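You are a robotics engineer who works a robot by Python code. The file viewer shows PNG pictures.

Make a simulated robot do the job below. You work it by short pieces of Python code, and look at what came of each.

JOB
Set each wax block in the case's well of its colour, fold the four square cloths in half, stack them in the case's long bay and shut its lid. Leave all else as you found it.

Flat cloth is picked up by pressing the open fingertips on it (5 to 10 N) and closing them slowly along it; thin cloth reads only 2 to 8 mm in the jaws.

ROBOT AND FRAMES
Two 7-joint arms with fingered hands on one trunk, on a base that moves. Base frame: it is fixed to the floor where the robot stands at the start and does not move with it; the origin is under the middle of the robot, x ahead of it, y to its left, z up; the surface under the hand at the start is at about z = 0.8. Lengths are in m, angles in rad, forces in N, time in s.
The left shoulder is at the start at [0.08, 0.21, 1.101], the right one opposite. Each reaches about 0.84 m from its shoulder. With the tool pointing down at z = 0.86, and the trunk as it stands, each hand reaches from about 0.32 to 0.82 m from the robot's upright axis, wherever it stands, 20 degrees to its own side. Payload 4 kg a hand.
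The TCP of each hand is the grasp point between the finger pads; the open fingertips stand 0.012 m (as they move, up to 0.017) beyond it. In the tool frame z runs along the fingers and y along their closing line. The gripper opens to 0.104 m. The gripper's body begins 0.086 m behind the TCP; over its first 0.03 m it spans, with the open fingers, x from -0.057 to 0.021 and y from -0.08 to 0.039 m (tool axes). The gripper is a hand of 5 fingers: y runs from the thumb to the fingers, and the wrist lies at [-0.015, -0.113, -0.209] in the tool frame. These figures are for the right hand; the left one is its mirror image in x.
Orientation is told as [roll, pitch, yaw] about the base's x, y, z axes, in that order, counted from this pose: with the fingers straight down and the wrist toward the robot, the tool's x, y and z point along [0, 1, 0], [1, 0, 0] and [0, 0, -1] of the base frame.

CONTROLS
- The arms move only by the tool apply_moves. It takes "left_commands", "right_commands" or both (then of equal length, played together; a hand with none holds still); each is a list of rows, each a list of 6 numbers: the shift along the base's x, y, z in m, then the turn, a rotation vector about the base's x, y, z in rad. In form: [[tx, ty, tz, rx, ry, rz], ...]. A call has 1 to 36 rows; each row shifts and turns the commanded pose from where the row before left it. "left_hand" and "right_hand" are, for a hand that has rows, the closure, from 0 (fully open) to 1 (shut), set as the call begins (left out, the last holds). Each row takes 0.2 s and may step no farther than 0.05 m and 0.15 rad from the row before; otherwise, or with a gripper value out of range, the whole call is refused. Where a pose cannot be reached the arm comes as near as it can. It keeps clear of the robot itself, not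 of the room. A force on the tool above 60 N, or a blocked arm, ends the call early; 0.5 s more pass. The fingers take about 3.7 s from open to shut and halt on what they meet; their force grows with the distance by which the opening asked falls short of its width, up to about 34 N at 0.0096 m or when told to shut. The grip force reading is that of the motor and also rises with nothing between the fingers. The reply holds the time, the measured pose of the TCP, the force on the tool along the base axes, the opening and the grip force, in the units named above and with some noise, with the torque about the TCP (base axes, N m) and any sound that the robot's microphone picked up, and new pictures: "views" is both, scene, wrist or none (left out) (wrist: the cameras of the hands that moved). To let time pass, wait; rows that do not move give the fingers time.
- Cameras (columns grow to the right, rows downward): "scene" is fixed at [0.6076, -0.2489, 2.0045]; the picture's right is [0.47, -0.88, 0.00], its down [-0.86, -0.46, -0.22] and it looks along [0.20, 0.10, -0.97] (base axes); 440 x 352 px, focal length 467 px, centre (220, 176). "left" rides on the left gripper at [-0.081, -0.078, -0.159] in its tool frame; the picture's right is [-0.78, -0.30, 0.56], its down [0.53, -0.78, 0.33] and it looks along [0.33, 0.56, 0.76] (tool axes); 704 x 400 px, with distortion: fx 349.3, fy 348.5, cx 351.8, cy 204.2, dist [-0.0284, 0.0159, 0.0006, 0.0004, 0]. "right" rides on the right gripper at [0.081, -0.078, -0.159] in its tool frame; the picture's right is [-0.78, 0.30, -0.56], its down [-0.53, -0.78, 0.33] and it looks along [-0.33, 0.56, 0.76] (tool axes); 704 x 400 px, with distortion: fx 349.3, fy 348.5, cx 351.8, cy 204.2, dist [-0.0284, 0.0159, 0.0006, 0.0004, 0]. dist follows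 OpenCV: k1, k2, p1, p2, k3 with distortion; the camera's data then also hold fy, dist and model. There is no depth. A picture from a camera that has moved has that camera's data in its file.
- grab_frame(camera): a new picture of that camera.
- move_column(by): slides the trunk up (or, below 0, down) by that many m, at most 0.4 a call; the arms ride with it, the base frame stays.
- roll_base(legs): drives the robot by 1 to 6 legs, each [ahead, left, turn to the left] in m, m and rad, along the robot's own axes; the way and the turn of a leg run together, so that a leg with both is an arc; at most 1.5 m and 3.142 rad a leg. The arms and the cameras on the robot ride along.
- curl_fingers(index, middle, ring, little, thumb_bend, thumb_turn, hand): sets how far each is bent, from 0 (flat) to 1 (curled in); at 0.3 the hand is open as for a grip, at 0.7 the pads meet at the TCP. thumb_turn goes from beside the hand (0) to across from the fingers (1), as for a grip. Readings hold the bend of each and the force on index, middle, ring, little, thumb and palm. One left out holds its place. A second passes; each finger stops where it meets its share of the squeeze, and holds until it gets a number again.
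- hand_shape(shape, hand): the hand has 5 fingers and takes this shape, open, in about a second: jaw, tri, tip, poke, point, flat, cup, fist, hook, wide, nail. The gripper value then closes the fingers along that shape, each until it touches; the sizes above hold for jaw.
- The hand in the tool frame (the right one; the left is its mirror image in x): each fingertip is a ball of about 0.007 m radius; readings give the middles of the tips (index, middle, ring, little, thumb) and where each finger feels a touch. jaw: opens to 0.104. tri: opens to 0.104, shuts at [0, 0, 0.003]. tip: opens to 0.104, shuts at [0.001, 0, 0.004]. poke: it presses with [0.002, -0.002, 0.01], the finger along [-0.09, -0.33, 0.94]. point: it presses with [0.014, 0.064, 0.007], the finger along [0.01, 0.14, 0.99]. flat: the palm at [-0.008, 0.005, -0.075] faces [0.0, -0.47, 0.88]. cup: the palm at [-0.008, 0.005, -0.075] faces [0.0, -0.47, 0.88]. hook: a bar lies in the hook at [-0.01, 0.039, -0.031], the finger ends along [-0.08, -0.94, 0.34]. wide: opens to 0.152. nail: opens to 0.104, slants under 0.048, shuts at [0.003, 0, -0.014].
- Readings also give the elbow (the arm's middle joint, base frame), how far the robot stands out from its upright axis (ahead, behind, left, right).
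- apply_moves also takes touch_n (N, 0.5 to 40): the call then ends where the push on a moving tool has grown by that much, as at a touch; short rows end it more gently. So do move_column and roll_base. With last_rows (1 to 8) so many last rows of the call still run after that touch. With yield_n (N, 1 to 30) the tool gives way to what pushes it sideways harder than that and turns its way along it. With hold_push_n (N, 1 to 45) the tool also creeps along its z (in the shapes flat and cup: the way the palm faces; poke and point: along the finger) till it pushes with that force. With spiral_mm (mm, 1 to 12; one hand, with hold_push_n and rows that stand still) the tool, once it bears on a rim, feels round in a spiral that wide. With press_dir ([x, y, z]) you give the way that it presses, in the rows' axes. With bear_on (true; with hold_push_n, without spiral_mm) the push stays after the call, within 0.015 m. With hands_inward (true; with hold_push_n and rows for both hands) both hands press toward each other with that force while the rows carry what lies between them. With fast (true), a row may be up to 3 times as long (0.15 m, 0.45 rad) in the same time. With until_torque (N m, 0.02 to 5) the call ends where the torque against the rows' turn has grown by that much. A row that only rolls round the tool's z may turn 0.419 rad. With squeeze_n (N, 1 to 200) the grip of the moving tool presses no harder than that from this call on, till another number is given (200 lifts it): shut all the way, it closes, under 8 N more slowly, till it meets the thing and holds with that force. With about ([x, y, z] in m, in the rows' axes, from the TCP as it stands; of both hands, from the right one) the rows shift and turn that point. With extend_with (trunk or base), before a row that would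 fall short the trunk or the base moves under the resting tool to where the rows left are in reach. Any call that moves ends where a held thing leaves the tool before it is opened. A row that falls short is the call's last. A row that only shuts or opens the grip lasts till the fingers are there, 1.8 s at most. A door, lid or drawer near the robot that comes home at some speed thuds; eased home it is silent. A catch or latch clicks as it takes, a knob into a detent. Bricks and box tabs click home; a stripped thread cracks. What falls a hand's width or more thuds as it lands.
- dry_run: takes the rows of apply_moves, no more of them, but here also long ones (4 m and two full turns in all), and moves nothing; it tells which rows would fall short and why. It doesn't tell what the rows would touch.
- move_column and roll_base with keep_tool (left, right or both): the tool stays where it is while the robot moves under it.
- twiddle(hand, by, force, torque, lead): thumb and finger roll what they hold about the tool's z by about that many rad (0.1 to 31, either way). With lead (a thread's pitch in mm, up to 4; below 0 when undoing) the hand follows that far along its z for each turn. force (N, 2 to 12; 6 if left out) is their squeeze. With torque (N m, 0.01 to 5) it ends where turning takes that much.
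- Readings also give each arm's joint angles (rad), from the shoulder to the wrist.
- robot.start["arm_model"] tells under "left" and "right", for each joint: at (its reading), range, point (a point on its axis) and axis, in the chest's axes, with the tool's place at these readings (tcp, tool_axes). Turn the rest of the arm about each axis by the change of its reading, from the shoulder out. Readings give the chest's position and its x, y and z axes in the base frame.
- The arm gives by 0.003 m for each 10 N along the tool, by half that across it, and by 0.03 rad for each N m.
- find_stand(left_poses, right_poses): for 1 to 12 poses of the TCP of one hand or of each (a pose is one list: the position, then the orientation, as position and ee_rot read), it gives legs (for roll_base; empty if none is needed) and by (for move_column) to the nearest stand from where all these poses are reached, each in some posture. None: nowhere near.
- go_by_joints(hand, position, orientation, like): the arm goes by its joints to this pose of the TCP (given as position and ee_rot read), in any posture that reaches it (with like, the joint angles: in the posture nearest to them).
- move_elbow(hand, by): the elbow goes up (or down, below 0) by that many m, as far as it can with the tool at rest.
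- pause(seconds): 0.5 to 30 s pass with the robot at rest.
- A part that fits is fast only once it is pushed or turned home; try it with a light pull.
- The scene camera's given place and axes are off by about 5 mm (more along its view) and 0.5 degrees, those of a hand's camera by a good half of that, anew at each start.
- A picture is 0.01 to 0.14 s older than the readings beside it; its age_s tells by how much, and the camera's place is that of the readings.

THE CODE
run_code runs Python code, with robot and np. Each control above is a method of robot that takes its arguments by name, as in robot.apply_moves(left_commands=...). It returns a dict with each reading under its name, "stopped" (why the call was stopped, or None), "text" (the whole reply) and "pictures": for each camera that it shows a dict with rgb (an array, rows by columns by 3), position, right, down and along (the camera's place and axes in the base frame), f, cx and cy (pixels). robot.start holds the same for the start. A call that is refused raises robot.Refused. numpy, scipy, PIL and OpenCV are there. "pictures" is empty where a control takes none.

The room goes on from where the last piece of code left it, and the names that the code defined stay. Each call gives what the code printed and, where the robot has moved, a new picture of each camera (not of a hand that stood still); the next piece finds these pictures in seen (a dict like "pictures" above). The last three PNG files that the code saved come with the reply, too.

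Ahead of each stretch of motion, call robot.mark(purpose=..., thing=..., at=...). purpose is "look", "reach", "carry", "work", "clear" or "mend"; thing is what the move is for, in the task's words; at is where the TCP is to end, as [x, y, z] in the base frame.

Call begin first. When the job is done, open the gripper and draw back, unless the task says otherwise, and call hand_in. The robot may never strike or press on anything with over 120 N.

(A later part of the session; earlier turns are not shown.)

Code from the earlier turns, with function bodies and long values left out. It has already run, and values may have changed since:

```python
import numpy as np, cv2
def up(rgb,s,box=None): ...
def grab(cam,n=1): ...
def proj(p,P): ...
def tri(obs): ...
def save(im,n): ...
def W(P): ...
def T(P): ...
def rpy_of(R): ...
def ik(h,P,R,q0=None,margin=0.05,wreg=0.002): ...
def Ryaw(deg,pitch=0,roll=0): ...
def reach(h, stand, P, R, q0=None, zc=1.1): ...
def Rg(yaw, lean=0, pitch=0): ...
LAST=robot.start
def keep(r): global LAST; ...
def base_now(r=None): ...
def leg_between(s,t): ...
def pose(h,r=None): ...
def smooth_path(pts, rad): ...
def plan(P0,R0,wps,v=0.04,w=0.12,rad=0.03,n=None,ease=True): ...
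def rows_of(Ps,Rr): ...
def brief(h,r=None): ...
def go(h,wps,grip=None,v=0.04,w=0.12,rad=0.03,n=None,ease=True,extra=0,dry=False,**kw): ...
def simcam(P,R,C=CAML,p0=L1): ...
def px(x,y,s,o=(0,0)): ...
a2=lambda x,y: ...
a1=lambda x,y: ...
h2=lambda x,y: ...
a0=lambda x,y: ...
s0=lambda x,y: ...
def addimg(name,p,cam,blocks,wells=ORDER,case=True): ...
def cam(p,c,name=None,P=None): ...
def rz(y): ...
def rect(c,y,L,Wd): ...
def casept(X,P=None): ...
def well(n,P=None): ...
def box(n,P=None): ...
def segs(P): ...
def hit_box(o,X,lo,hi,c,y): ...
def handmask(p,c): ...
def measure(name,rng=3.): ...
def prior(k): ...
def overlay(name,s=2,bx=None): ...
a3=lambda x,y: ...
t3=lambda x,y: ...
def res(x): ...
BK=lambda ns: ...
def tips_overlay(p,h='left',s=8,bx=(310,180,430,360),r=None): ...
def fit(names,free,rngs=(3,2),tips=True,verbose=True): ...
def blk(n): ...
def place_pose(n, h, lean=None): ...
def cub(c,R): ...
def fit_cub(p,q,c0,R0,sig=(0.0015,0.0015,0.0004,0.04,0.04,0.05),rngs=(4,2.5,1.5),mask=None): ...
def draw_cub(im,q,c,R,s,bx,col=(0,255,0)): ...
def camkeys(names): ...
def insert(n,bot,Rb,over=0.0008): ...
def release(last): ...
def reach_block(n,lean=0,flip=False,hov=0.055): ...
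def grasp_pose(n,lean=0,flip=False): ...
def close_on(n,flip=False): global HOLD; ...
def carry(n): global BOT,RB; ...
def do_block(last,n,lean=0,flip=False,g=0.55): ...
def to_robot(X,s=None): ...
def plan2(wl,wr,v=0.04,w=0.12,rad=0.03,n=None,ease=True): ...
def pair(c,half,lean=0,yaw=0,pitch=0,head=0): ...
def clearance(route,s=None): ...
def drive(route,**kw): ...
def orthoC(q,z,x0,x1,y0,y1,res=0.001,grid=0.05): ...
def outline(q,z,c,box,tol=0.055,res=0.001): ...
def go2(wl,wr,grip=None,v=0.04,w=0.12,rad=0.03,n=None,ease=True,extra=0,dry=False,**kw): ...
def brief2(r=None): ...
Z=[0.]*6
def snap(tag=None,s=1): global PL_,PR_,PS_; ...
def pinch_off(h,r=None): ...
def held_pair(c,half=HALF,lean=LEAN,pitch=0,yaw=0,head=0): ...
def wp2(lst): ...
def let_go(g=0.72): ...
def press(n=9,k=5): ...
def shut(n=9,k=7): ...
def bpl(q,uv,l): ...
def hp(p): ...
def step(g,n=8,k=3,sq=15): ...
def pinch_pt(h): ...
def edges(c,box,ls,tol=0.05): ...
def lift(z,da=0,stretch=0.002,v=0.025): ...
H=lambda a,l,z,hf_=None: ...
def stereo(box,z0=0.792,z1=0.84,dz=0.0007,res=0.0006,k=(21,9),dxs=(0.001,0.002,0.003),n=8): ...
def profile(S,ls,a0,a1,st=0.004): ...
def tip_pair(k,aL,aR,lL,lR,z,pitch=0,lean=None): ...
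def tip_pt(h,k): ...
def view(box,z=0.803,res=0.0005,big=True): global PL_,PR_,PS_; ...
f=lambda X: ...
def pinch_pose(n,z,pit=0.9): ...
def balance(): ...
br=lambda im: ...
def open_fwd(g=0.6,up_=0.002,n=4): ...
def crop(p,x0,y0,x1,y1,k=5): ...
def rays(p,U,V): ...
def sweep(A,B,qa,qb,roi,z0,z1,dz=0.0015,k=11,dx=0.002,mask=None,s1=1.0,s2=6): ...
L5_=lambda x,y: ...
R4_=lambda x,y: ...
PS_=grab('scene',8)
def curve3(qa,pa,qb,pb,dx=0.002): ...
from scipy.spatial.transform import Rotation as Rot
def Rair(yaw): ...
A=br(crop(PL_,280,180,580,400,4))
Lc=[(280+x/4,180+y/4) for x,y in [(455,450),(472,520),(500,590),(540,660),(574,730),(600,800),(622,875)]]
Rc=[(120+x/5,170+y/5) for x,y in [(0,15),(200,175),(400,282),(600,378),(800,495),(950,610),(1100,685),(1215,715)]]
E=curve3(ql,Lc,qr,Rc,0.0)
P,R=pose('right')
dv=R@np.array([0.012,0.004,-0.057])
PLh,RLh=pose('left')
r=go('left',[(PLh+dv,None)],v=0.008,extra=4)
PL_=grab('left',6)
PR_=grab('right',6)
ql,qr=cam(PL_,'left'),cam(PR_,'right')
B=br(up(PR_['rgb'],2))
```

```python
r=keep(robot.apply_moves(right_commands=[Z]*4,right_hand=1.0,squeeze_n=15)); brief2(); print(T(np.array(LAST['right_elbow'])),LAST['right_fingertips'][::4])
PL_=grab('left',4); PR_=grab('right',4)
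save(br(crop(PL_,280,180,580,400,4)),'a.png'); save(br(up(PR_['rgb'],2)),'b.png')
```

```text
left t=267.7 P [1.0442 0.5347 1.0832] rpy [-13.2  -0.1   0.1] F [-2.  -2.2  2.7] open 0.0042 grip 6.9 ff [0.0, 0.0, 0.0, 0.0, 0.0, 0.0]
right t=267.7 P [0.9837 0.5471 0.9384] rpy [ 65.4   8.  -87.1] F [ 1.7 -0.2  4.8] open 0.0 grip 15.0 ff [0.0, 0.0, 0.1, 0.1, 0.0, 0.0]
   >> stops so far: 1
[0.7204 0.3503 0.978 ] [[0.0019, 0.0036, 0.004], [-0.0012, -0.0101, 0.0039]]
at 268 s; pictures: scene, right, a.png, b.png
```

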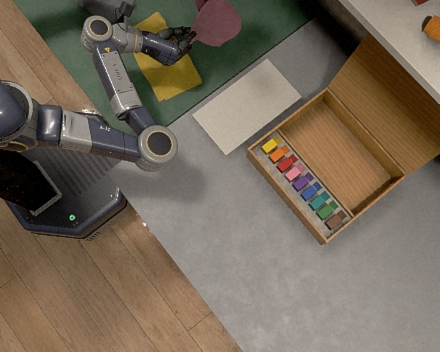

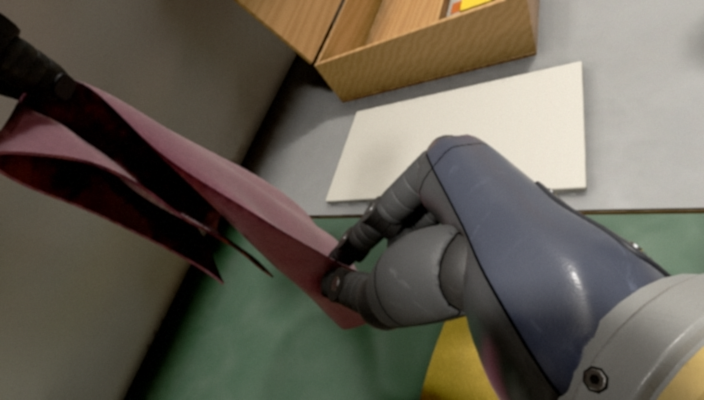

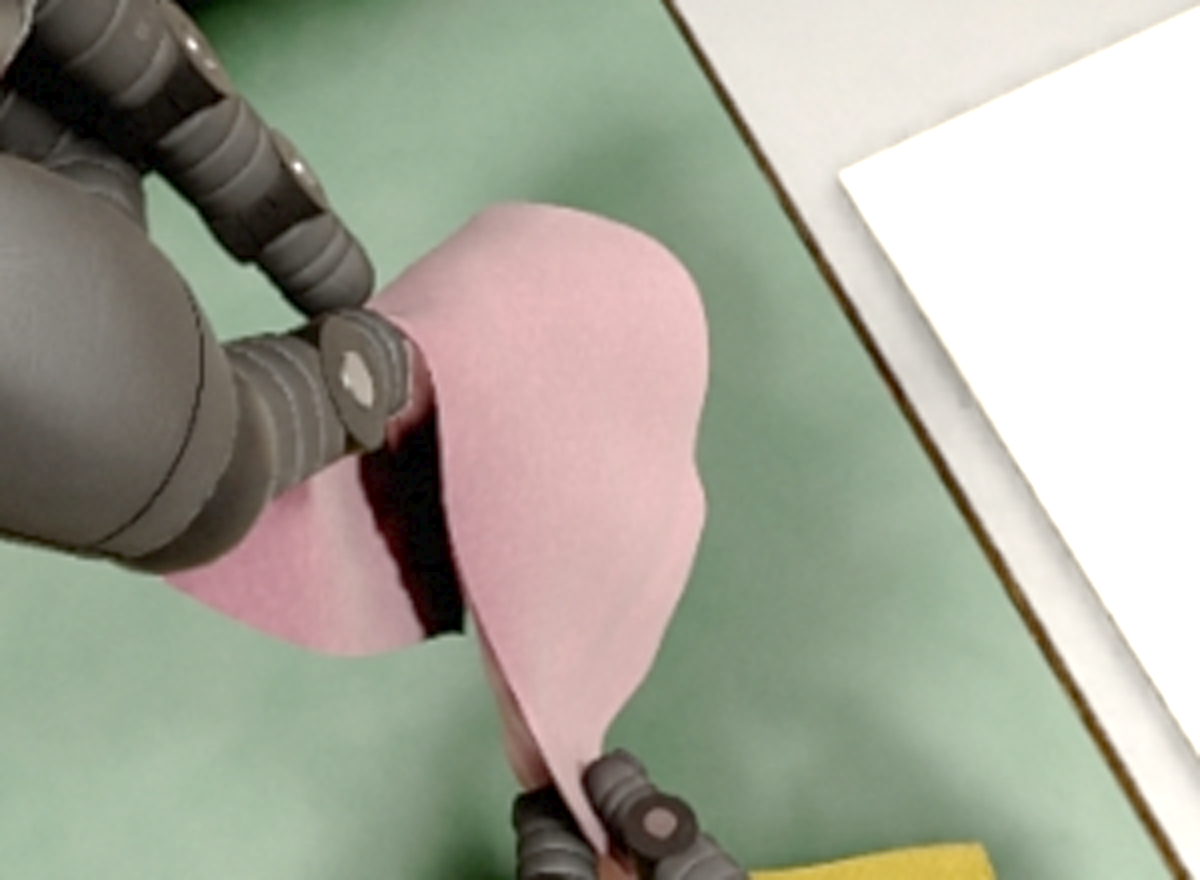

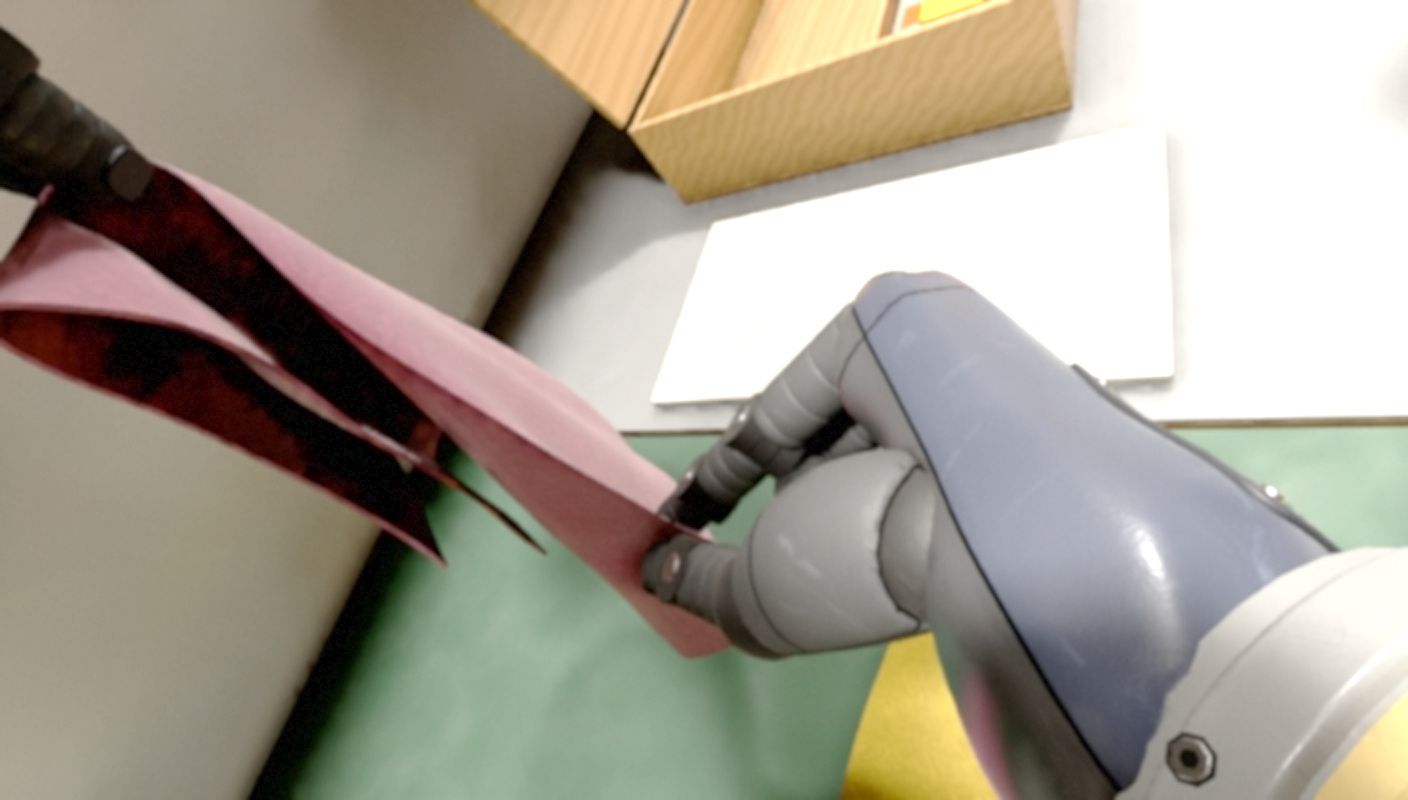

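```python
save(br(crop(PR_,290,220,390,320,9)),'c.png')
pr=pinch_pt('right'); pl=pinch_pt('left'); print(pl,pr,np.linalg.norm(pl-pr))
PLh,RLh=pose('left'); off=pl-PLh
t1=pr+np.array([0.052,0.025,0.141]); t2=pr+np.array([0.046,0.065,0.128]); print(np.linalg.norm(t1-pr),np.linalg.norm(t2-pr))
robot.mark(purpose="work",thing="pink cloth (fold)",at=W(np.array([1.02,0.655,1.03])).tolist())
r=go('left',[(t1-off,None),(t2-off,None)],v=0.014,extra=1); brief2()
PL_=grab('left',4); PR_=grab('right',4)
save(br(up(PL_['rgb'],2)),'a.png'); save(br(up(PR_['rgb'],2)),'b.png')
```

```text
[1.0434 0.5334 1.0807] [0.9873 0.5507 0.9375] 0.15470492446851125
0.15234828518890522 0.15074813431681344
left t=270.0 P [1.0336 0.6173 1.0685] rpy [-13.3  -0.2   0. ] F [ 1.5 -3.2  0.5] open 0.0042 grip 6.6 ff [0.1, 0.1, 0.0, 0.0, 0.0, 0.0] stop None
   >> left joints allow a turn about the tool's z of: [1.745, -0.698]
   >> stops so far: 1
left t=270.0 P [1.0336 0.6173 1.0685] rpy [-13.3  -0.2   0. ] F [ 1.5 -3.2  0.5] open 0.0042 grip 6.6 ff [0.1, 0.1, 0.0, 0.0, 0.0, 0.0]
right t=270.0 P [0.9837 0.5474 0.9385] rpy [ 65.4   8.  -87.1] F [ 1.8 -0.7  4.5] open 0.0 grip 14.9 ff [0.0, 0.0, 0.0, 0.0, 0.1, 0.0]
   >> stops so far: 1
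at 271 s; pictures: scene, left, c.png, a.png, b.png
```

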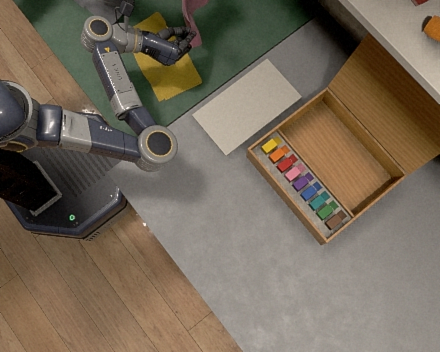

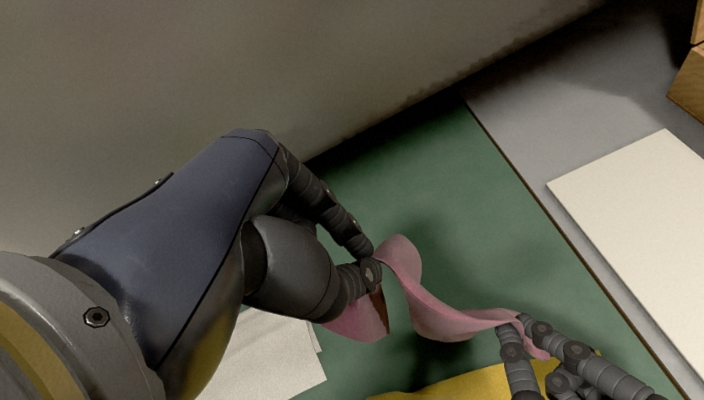

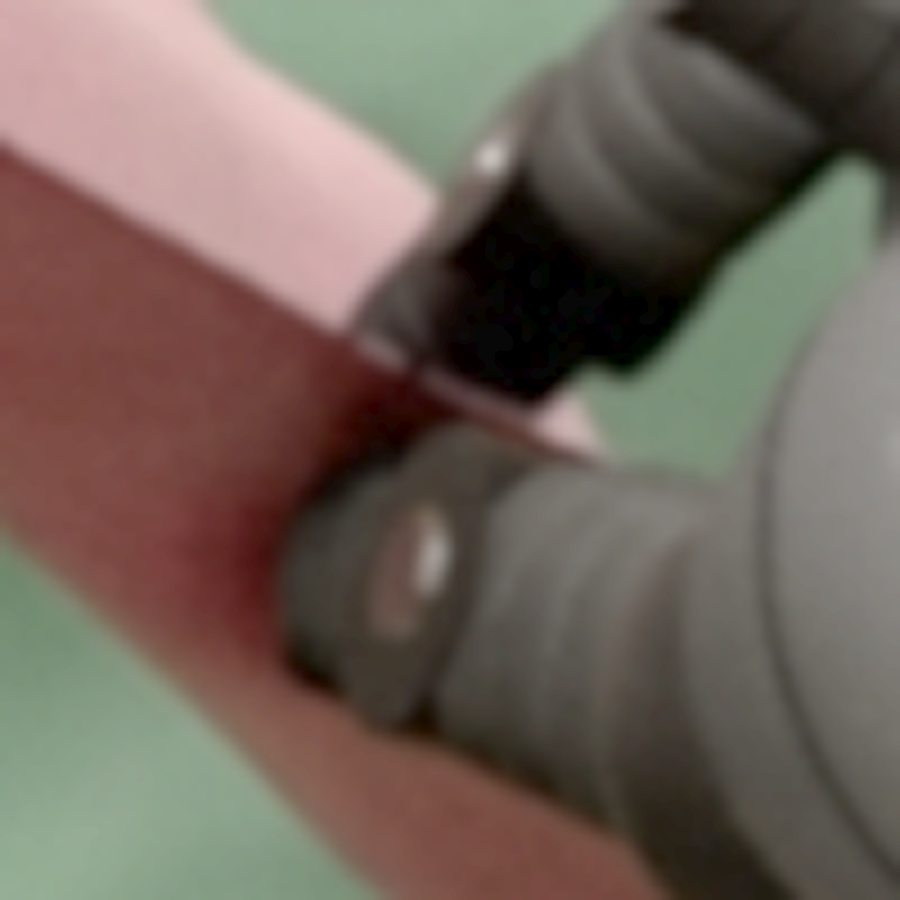

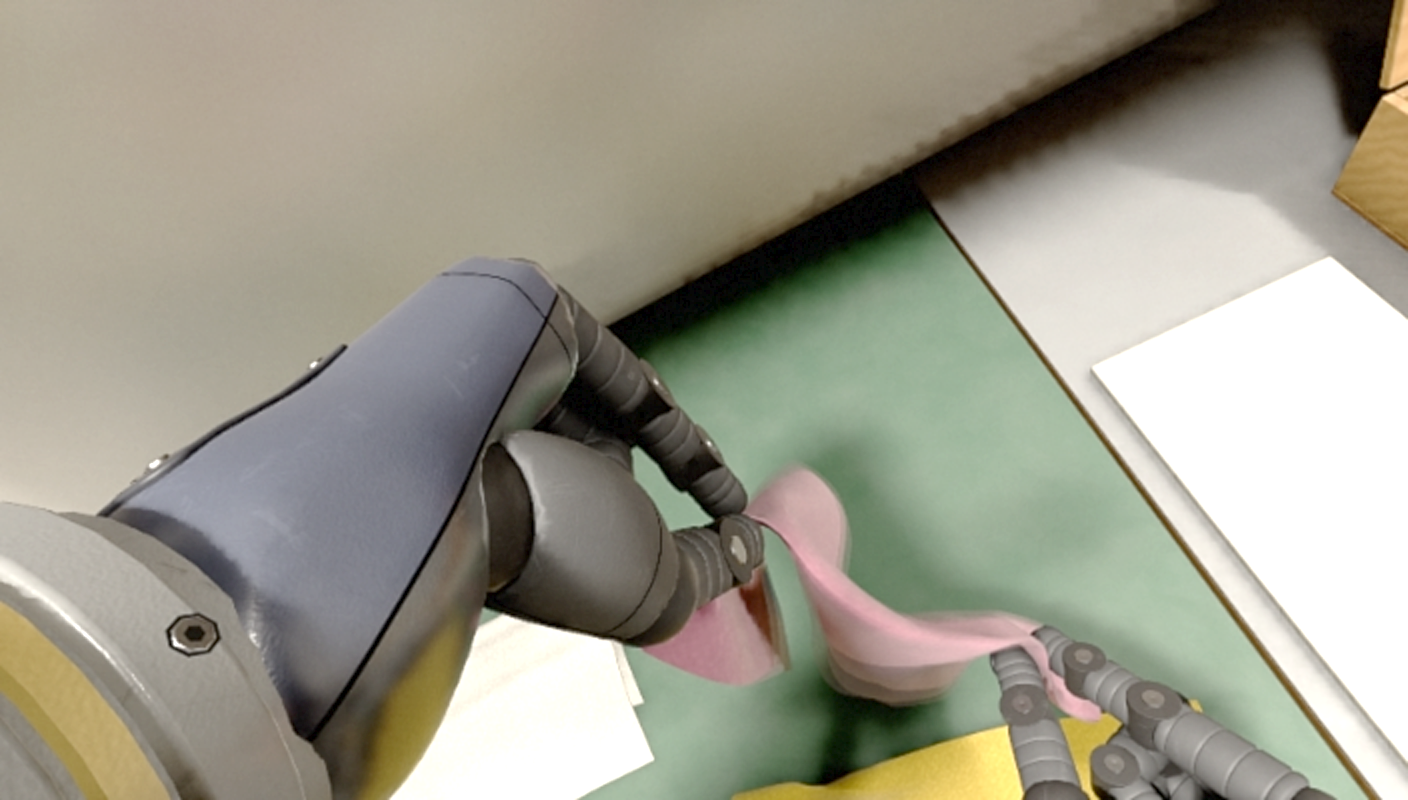

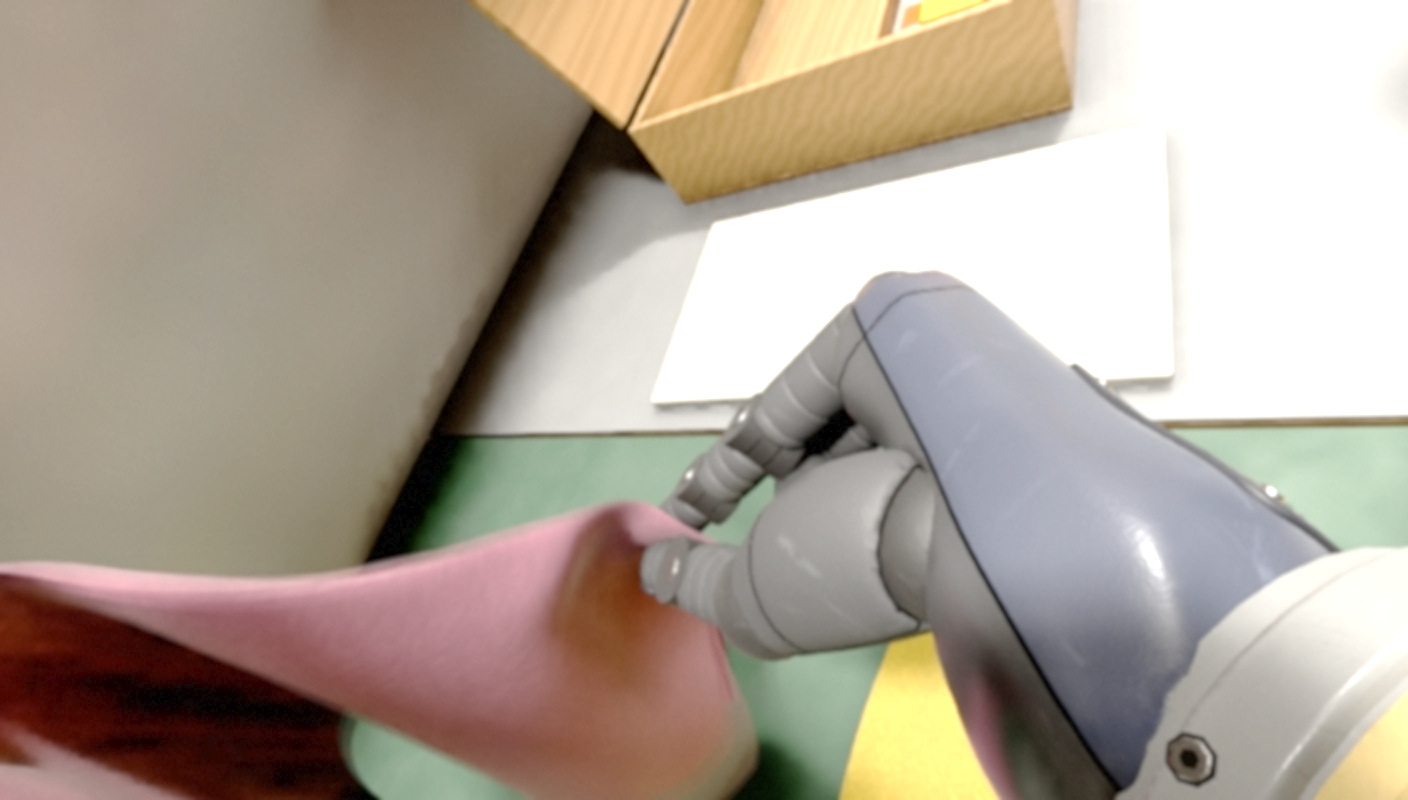

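```python
pr=pinch_pt('right'); pl=pinch_pt('left'); (PLh,RL0),(PRh,RR0)=pose('left'),pose('right'); oL,oR=pinch_off('left'),pinch_off('right')
RR1=Rg(0,13,0); RL1=Rg(0,-13,0); rv=Rot.from_matrix(RR1@RR0.T).as_rotvec(); N=16
u0=(pl-pr); d0=np.linalg.norm(u0); u0/=d0; u1=np.array([0,0.9975,0.07]); c0=(pl+pr)/2; c1=np.array([1.02,0.585,1.025])
def rows_from(P0,R0,seq):
    rows=[]
    for P,R in seq:
        rows.append(W(P-P0).tolist()+W(Rot.from_matrix(R@R0.T).as_rotvec()).tolist()); P0,R0=P,R
    return rows
sl,sr=[],[]
for i in range(1,N+1):
    t=i/N; s=np.sin(t*np.pi/2)*0.5+0.5*t; u=u0*(1-s)+u1*s; u/=np.linalg.norm(u); c_=c0+(c1-c0)*s; dd=d0-0.004*np.sin(np.pi*s)+(0.151-d0)*s
    Rr=Rot.from_rotvec(rv*s).as_matrix()@RR0
    sl.append((c_+u*dd/2-RL1@oL,RL1)); sr.append((c_-u*dd/2-Rr@oR,Rr))
a_,b_=rows_from(PLh,RL0,sl)+[Z],rows_from(PRh,RR0,sr)+[Z]
print(max(np.linalg.norm(x[3:]) for x in b_), robot.dry_run(left_commands=a_,right_commands=b_)['text'][:200])
r=keep(robot.apply_moves(left_commands=a_,right_commands=b_)); brief2(); print(T(np.array(LAST['right_elbow'])))
for i in range(2): grab('scene',6)
view((0.9,1.22,0.42,0.75),0.90); save(br(crop(PS_,140,0,280,90,8)),'b.png')
```

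```text
0.14327634794513014 every row is in reach
left fingertips at the last pose, as now bent (base frame): [[1.204, 0.206, 1.03], [1.204, 0.23, 1.088], [1.21, 0.248, 1.09], [1.214, 0.26, 1.093], [1.19, 0.212, 1.031]]
right fi
left t=276.4 P [1.0204 0.6614 1.0328] rpy [-12.8   0.3   0. ] F [ 0.2 -2.1  0.2] open 0.0029 grip 6.8 ff [0.0, 0.0, 0.0, 0.0, 0.0, 0.0]
right t=276.4 P [1.0235 0.5087 1.0225] rpy [13.3  0.1  0.1] F [ 1.2  1.4 -0.2] open 0.0 grip 14.8 ff [0.0, 0.0, 0.0, 0.1, 0.0, 0.1]
   >> stops so far: 1
[0.6728 0.2834 1.132 ]
at 277 s; pictures: scene, right, left, a.png, c.png, b.png
```

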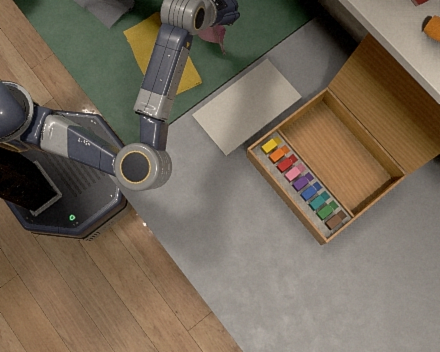

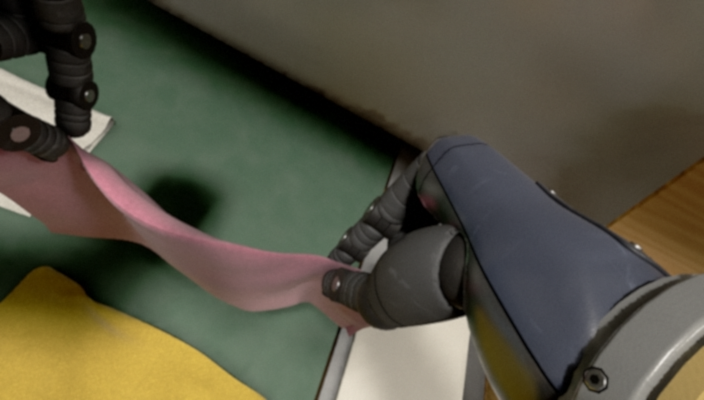

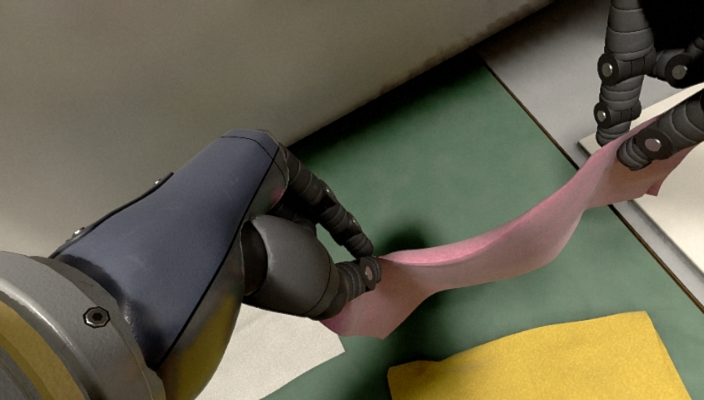

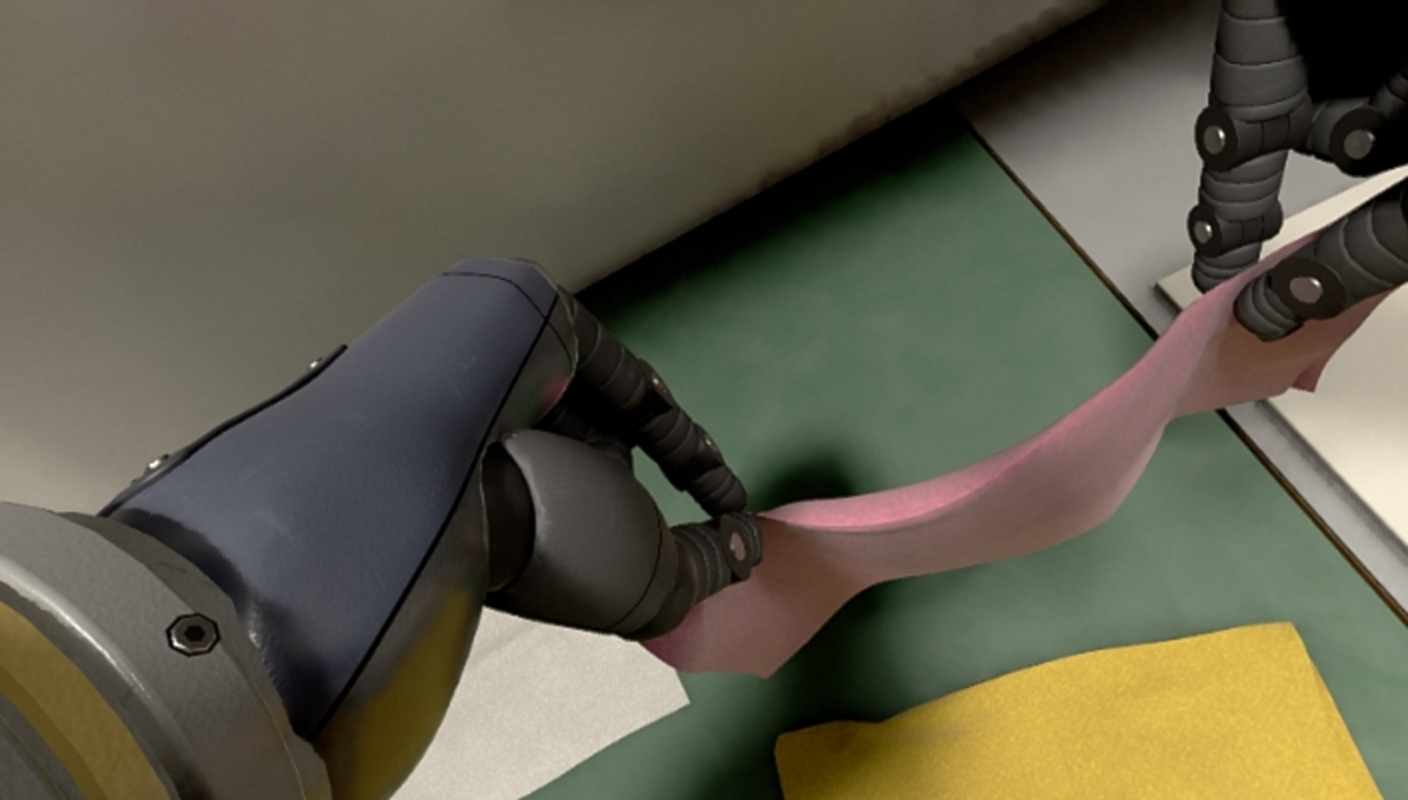

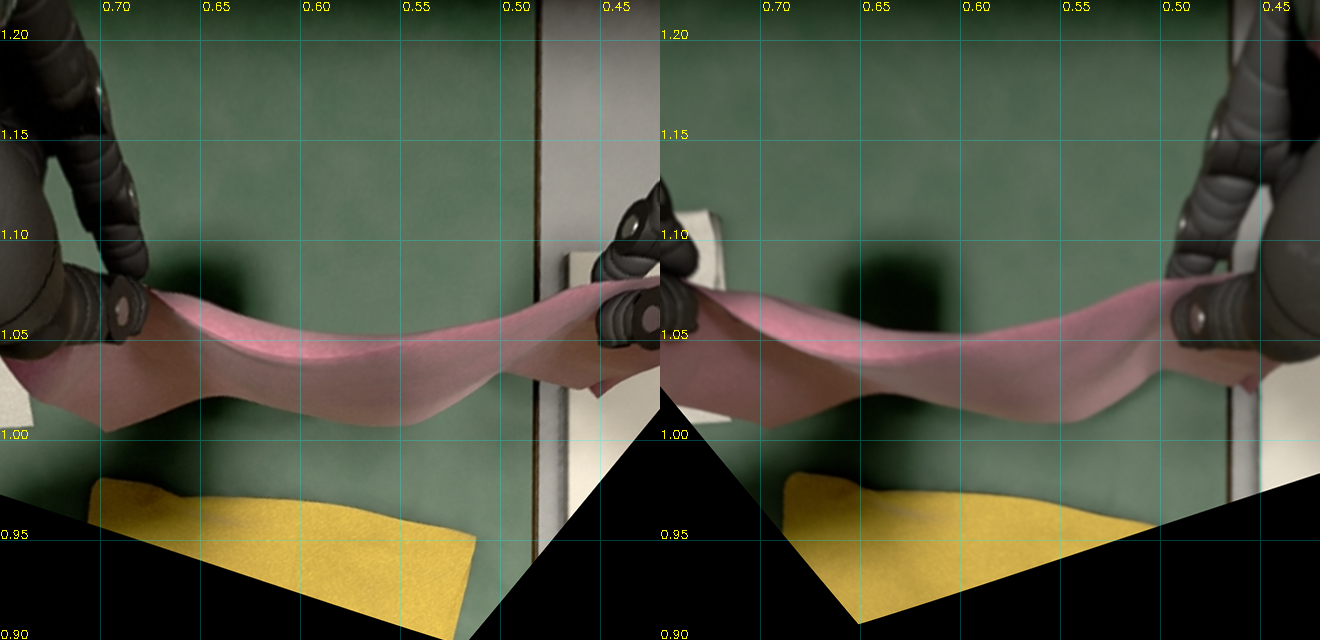

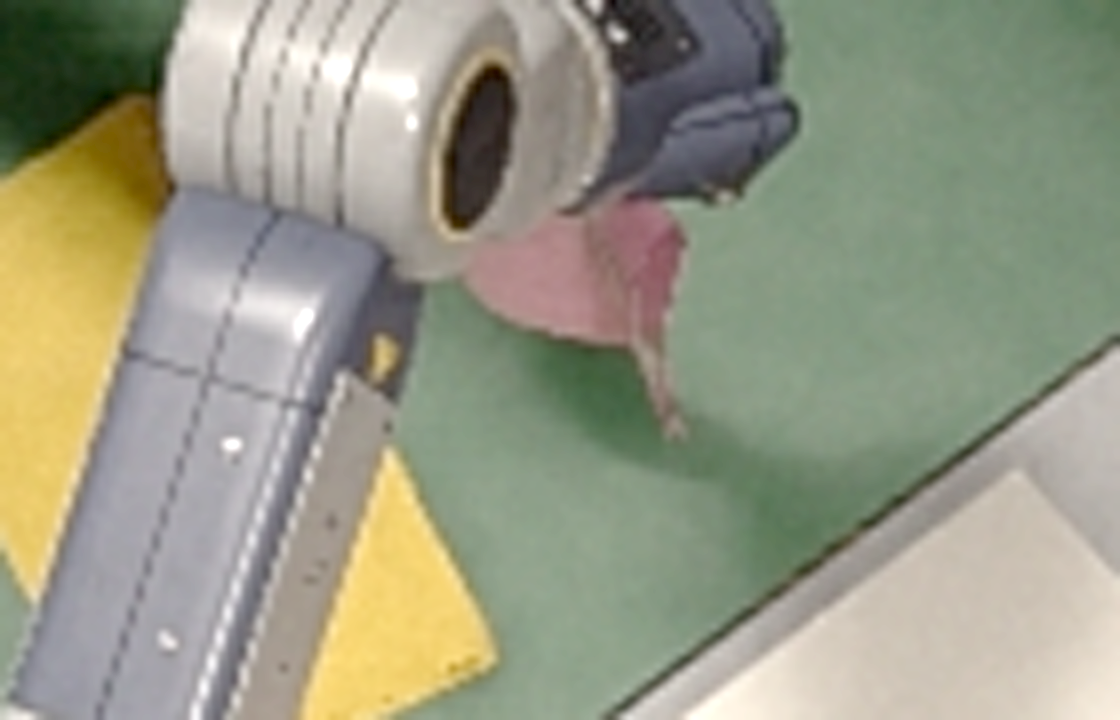

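```python
print(base_now(), clearance([(0.36,0.73,0),(0.315,0.60,0),(0.315,0.25,0),(0.385,0.10,0)]), clearance([(0.315,0.61,0)]), clearance([(0.315,0.64,0),(0.315,0.25,0),(0.385,0.125,0)]))
for h,s in(('left',1),('right',-1)):
    print(reach(h,(0.385,0.11,0),(1.14,0.083+s*0.076,0.825),Rg(0,-s*13,-12)))
    print(reach(h,(0.315,0.61,0),(1.02,0.585+s*0.076,1.03),Rg(0,-s*13,0)))
```

```text
[ 0.4421  0.7504 -0.0902] 0.042999982833862305 0.09159188194904078 0.042999982833862305
(array([ 0.1555,  1.2313, -1.2165,  0.7489,  0.6928, -0.7446,  0.8182]), np.float64(2.6078408200954714e-05), np.float64(0.00014068419354662873))
(array([ 0.1496,  1.6122, -1.0146,  0.7804,  1.0101, -1.3284,  0.6215]), np.float64(2.099588136154227e-05), np.float64(6.631638065558788e-05))
(array([ 0.2908,  1.214 , -1.2192,  0.8105,  0.7715, -0.7296,  0.6993]), np.float64(3.538593447358186e-05), np.float64(0.00021884748883700138))
(array([ 0.3032,  1.6578, -1.157 ,  0.8336,  1.2089, -1.2709,  0.5801]), np.float64(3.3288444206584355e-05), np.float64(0.00012911702047104146))
at 277 s; pictures: none, as the robot has not moved
```

```python
robot.mark(purpose="carry",thing="pink cloth",at=W(np.array([1.14,0.159,0.825])).tolist())
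r=drive([(0.315,0.61,0)],keep_tool='both'); brief2()
if r['stopped'] is None:
    r=drive([(0.315,0.25,0),(0.385,0.108,0)]); brief2()
for i in range(2): grab('scene',6)
view((0.9,1.22,-0.09,0.25),0.865); save(br(crop(PS_,230,60,430,260,5)),'b.png')
```

```text
clearance 0.092
t 281.6 base [ 0.3133  0.6137 -0.3194] None
left t=281.6 P [1.0187 0.6618 1.0328] rpy [-12.9   0.3   0. ] F [ 1.6 -1.2  2.4] open 0.0029 grip 7.4 ff [0.0, 0.0, 0.0, 0.1, 0.0, 0.0]
right t=281.6 P [1.0211 0.5083 1.0225] rpy [13.2  0.1  0. ] F [ 1.9  0.6 -0.4] open 0.0 grip 14.9 ff [0.1, 0.0, 0.0, 0.1, 0.0, 0.0]
   >> stops so far: 1
clearance 0.043
t 285.6 base [ 0.389   0.1036 -0.2621] None
left t=285.6 P [1.0883 0.1557 1.0331] rpy [-12.9   0.3   0. ] F [ 0.6 -3.5 -0.8] open 0.0029 grip 6.4 ff [0.0, 0.0, 0.0, 0.1, 0.0, 0.1]
right t=285.6 P [1.0909 0.0024 1.0227] rpy [13.3  0.1  0.1] F [ 2.   1.5 -0.1] open 0.0 grip 14.8 ff [0.0, 0.0, 0.0, 0.0, 0.0, 0.0]
   >> stops so far: 1
at 288 s; pictures: scene, right, left, a.png, c.png, b.png
```

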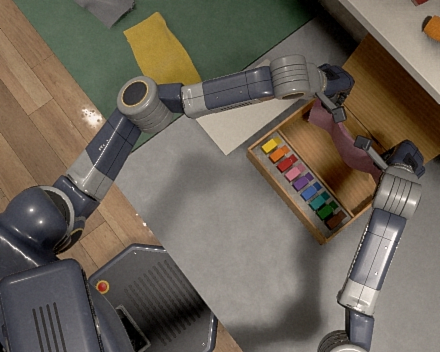

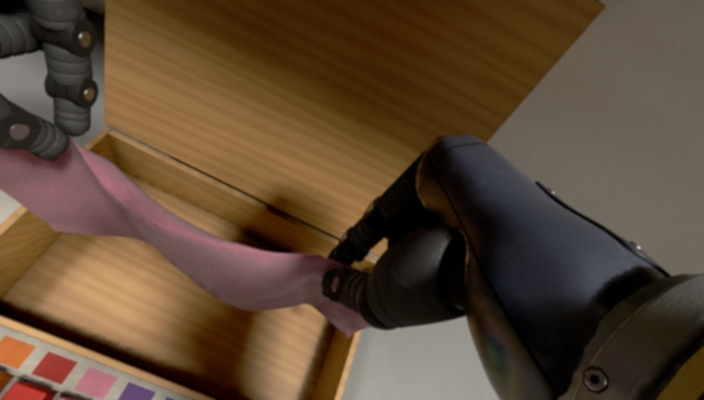

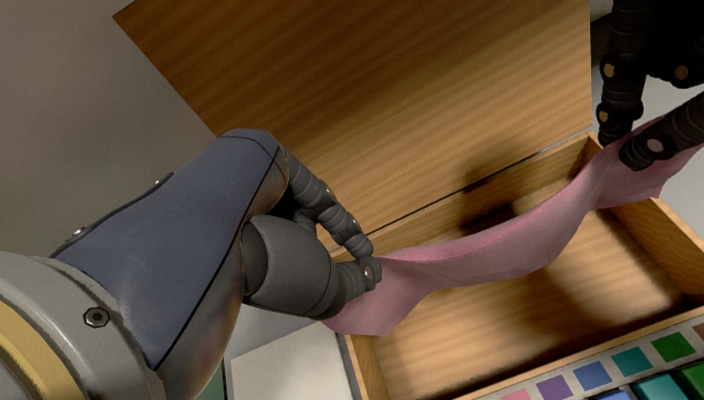

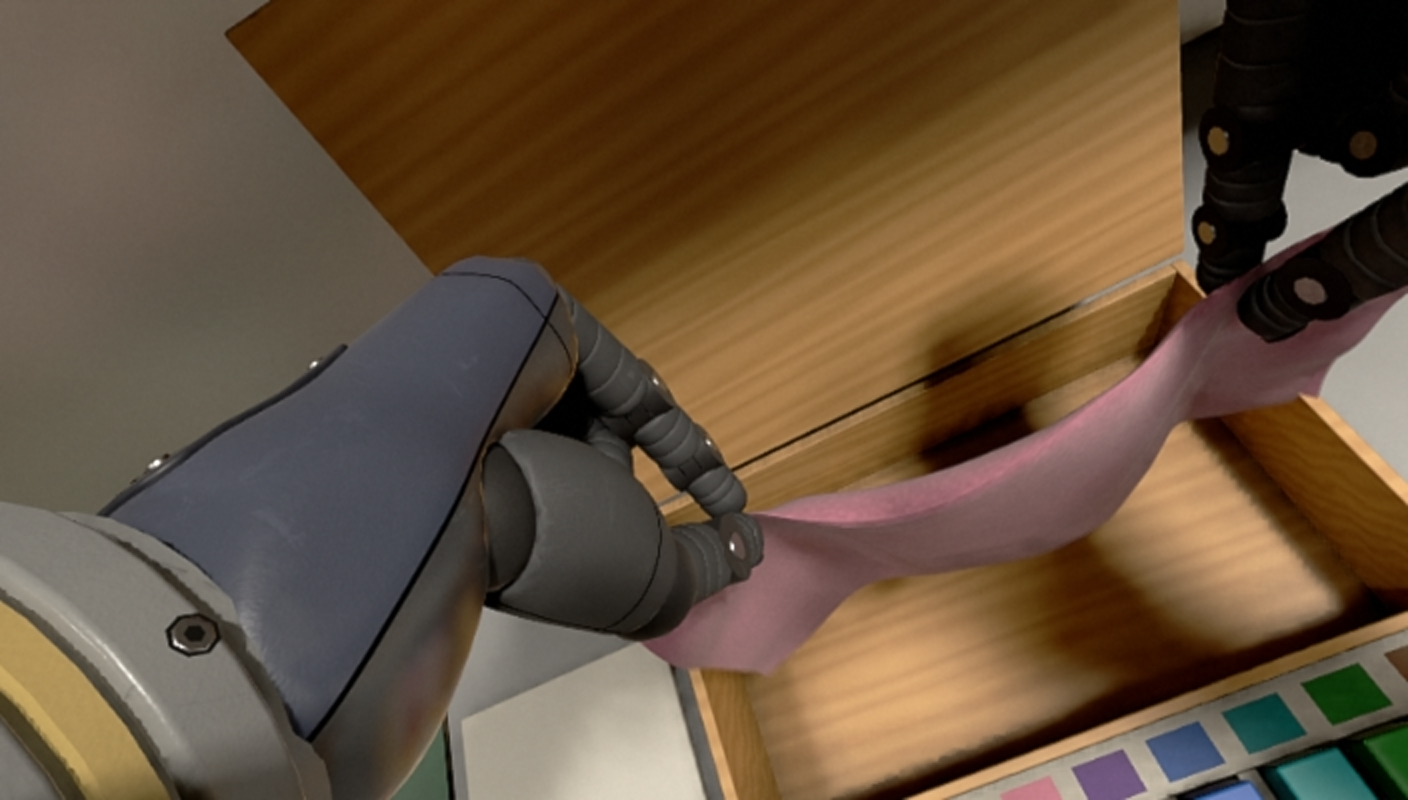

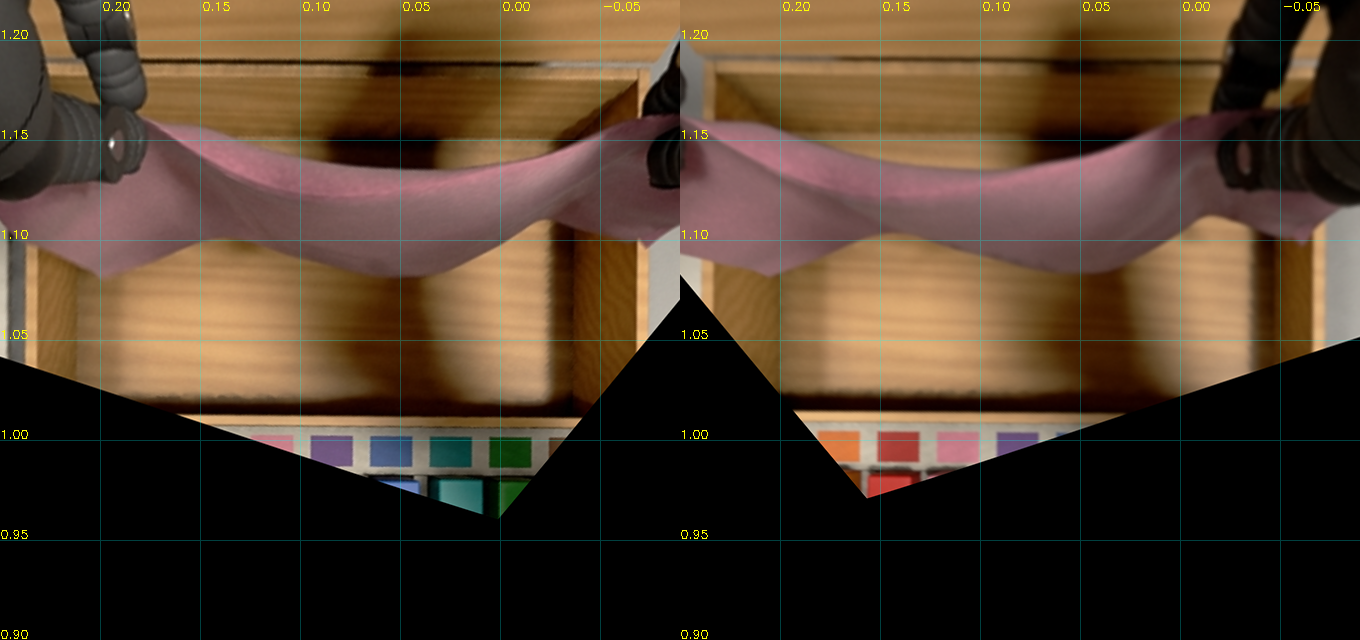

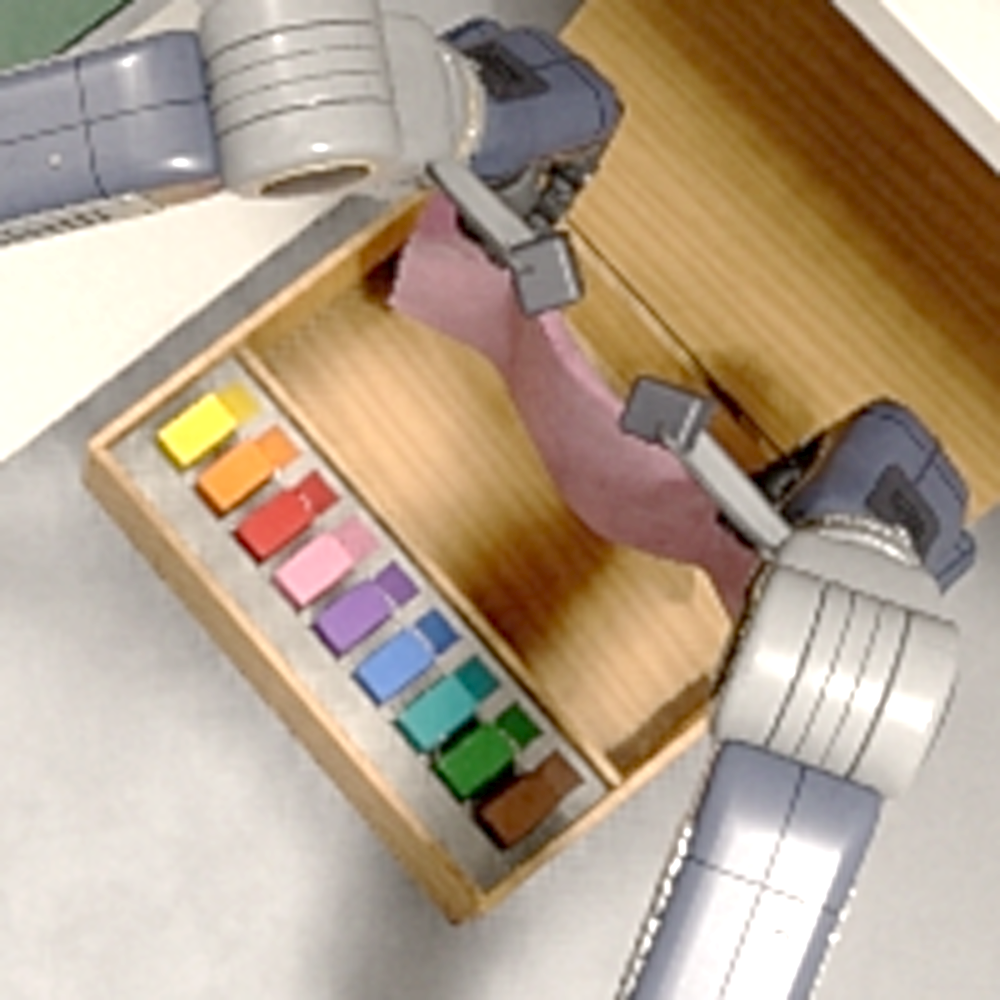

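```python
ql,qr,qs=cam(PL_,'left'),cam(PR_,'right'),cam(PS_,'scene')
save(br(np.hstack([crop(PL_,310,280,430,360,5),crop(PL_,584,130,704,210,5)])),'a.png'); save(br(np.hstack([crop(PR_,0,170,120,250,5),crop(PR_,280,270,400,350,5)])),'b.png')
print('left corner',tri([(ql,(383,338.5)),(qr,(57,233)),(qs,(230+391/5,60+304/5))]))
print('right corner',tri([(ql,(658,198)),(qr,(350,335))]))
print('valley r',tri([(ql,(591,210)),(qr,(305,303))]))
print('bulge',tri([(ql,(545,264)),(qr,(245,311))]))
print(pinch_pt('left'),pinch_pt('right'))
```

```text
left corner (array([1.0754, 0.191 , 0.8923]), [array([ 1.9, -2.6]), array([-2.1, -0.4]), array([-0.6, -0.1])])
right corner (array([ 1.087 , -0.049 ,  0.9092]), [array([-2. , -2.4]), array([-0.9,  2.6])])
valley r (array([ 1.0957, -0.0027,  0.9168]), [array([-0.5, -0.7]), array([-0.3,  0.8])])
bulge (array([1.0832, 0.0369, 0.8655]), [array([0.1, 0.1]), array([ 0.1, -0.2])])
[1.088  0.154  1.0309] [1.0881 0.0039 1.0188]
at 288 s; pictures: a.png, b.png
```

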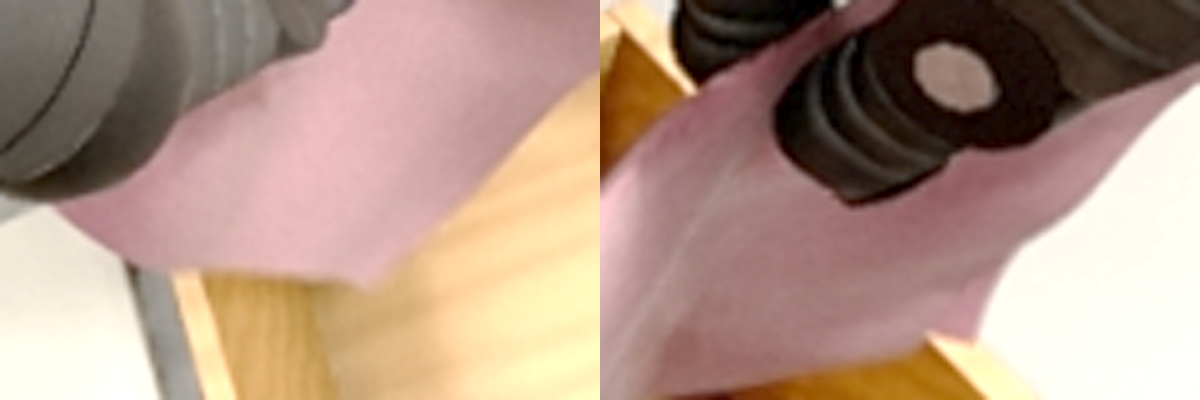

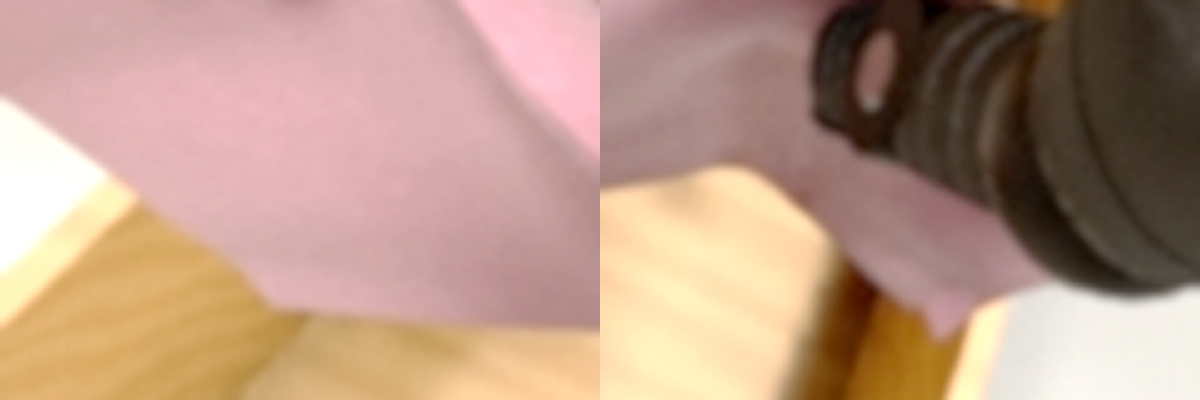

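```python
P,R=pose('left')
for nm,a,b in [('PIP',(328.5,191),(83,37)),('DIP',(354,223.5),(90,92)),('thumb IP',(369,274),(19,132))]:
    X,e=tri([(ql,a),(qr,b)]); print(nm,np.round(X,4),np.round((X-P)@R,4),e)
A=br(up(PL_['rgb'],2)); 
for x,y,z in [(0,0.041,-0.04),(0,0.041,-0.06),(0,0.041,-0.09),(0,0.03,-0.03),(0,0.02,-0.015),(0.02,0.04,-0.04),(0.04,0.04,-0.04)]:
    Pr,Rr=pose('right'); u=proj(ql,Pr+Rr@np.array([-x,y,z])); cv2.circle(A,(int(u[0]*2),int(u[1]*2)),3,(255,0,0),-1)
save(A[:400,1000:],'a.png')
print(LAST['left_bend'],LAST['left_fingertips'])
```

```text
PIP [1.117  0.1524 1.065 ] [-0.0104  0.0286 -0.0305] [array([-1.2, -2.4]), array([-1.4,  2.9])]
DIP [1.1092 0.1513 1.0382] [-0.0054  0.0209 -0.0041] [array([-1.6, -3.5]), array([-2.4,  4. ])]
thumb IP [1.073  0.1511 1.0475] [-0.0077 -0.0154 -0.013 ] [array([-1.3, -2.7]), array([-2.2,  3.2])]
[0.7, 1.0, 1.0, 1.0, 0.71, 1.0] [[-0.0008, 0.0067, 0.0038], [0.0075, -0.0019, -0.0588], [0.0257, -0.0042, -0.0651], [0.0375, -0.0049, -0.0699], [-0.0016, -0.0073, 0.0013]]
at 288 s; pictures: a.png
```

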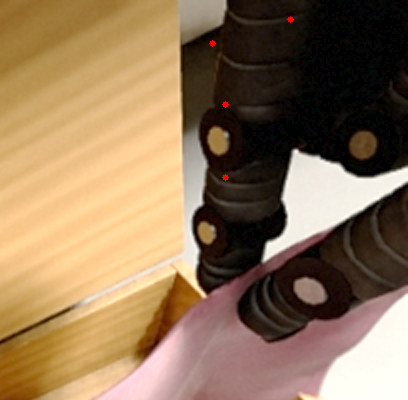

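```python
def HB(a,z,l=0.083,half=0.0765,dz=0.014,da=0.0,pitch=0):
    (PL,RL),(PR,RR)=held_pair([a,l,z],half,13,pitch)
    return (PL+[da/2,0,dz/2],RL),(PR-[da/2,0,dz/2],RR)
wl,wr=wp2([HB(1.046,0.995),HB(1.036,0.945),HB(1.066,0.910,da=0.003)])
r=go2(wl,wr,v=0.016,rad=0.02,extra=1)
view((0.96,1.22,-0.09,0.25),0.81); save(br(crop(PS_,230,60,430,260,5)),'b.png')
```

```text
left t=290.9 P [1.068  0.1595 0.9191] rpy [-12.8  -0.2   0. ] F [-0.6 -2.4  3. ] open 0.0029 grip 6.9 ff [0.0, 0.1, 0.0, 0.0, 0.0, 0.0]
right t=290.9 P [1.0672 0.0043 0.9069] rpy [12.9 -0.2  0.1] F [0.7 0.7 1.9] open 0.0 grip 14.9 ff [0.1, 0.1, 0.0, 0.0, 0.0, 0.0]
   >> stops so far: 1
at 291 s; pictures: scene, right, left, a.png, c.png, b.png
```

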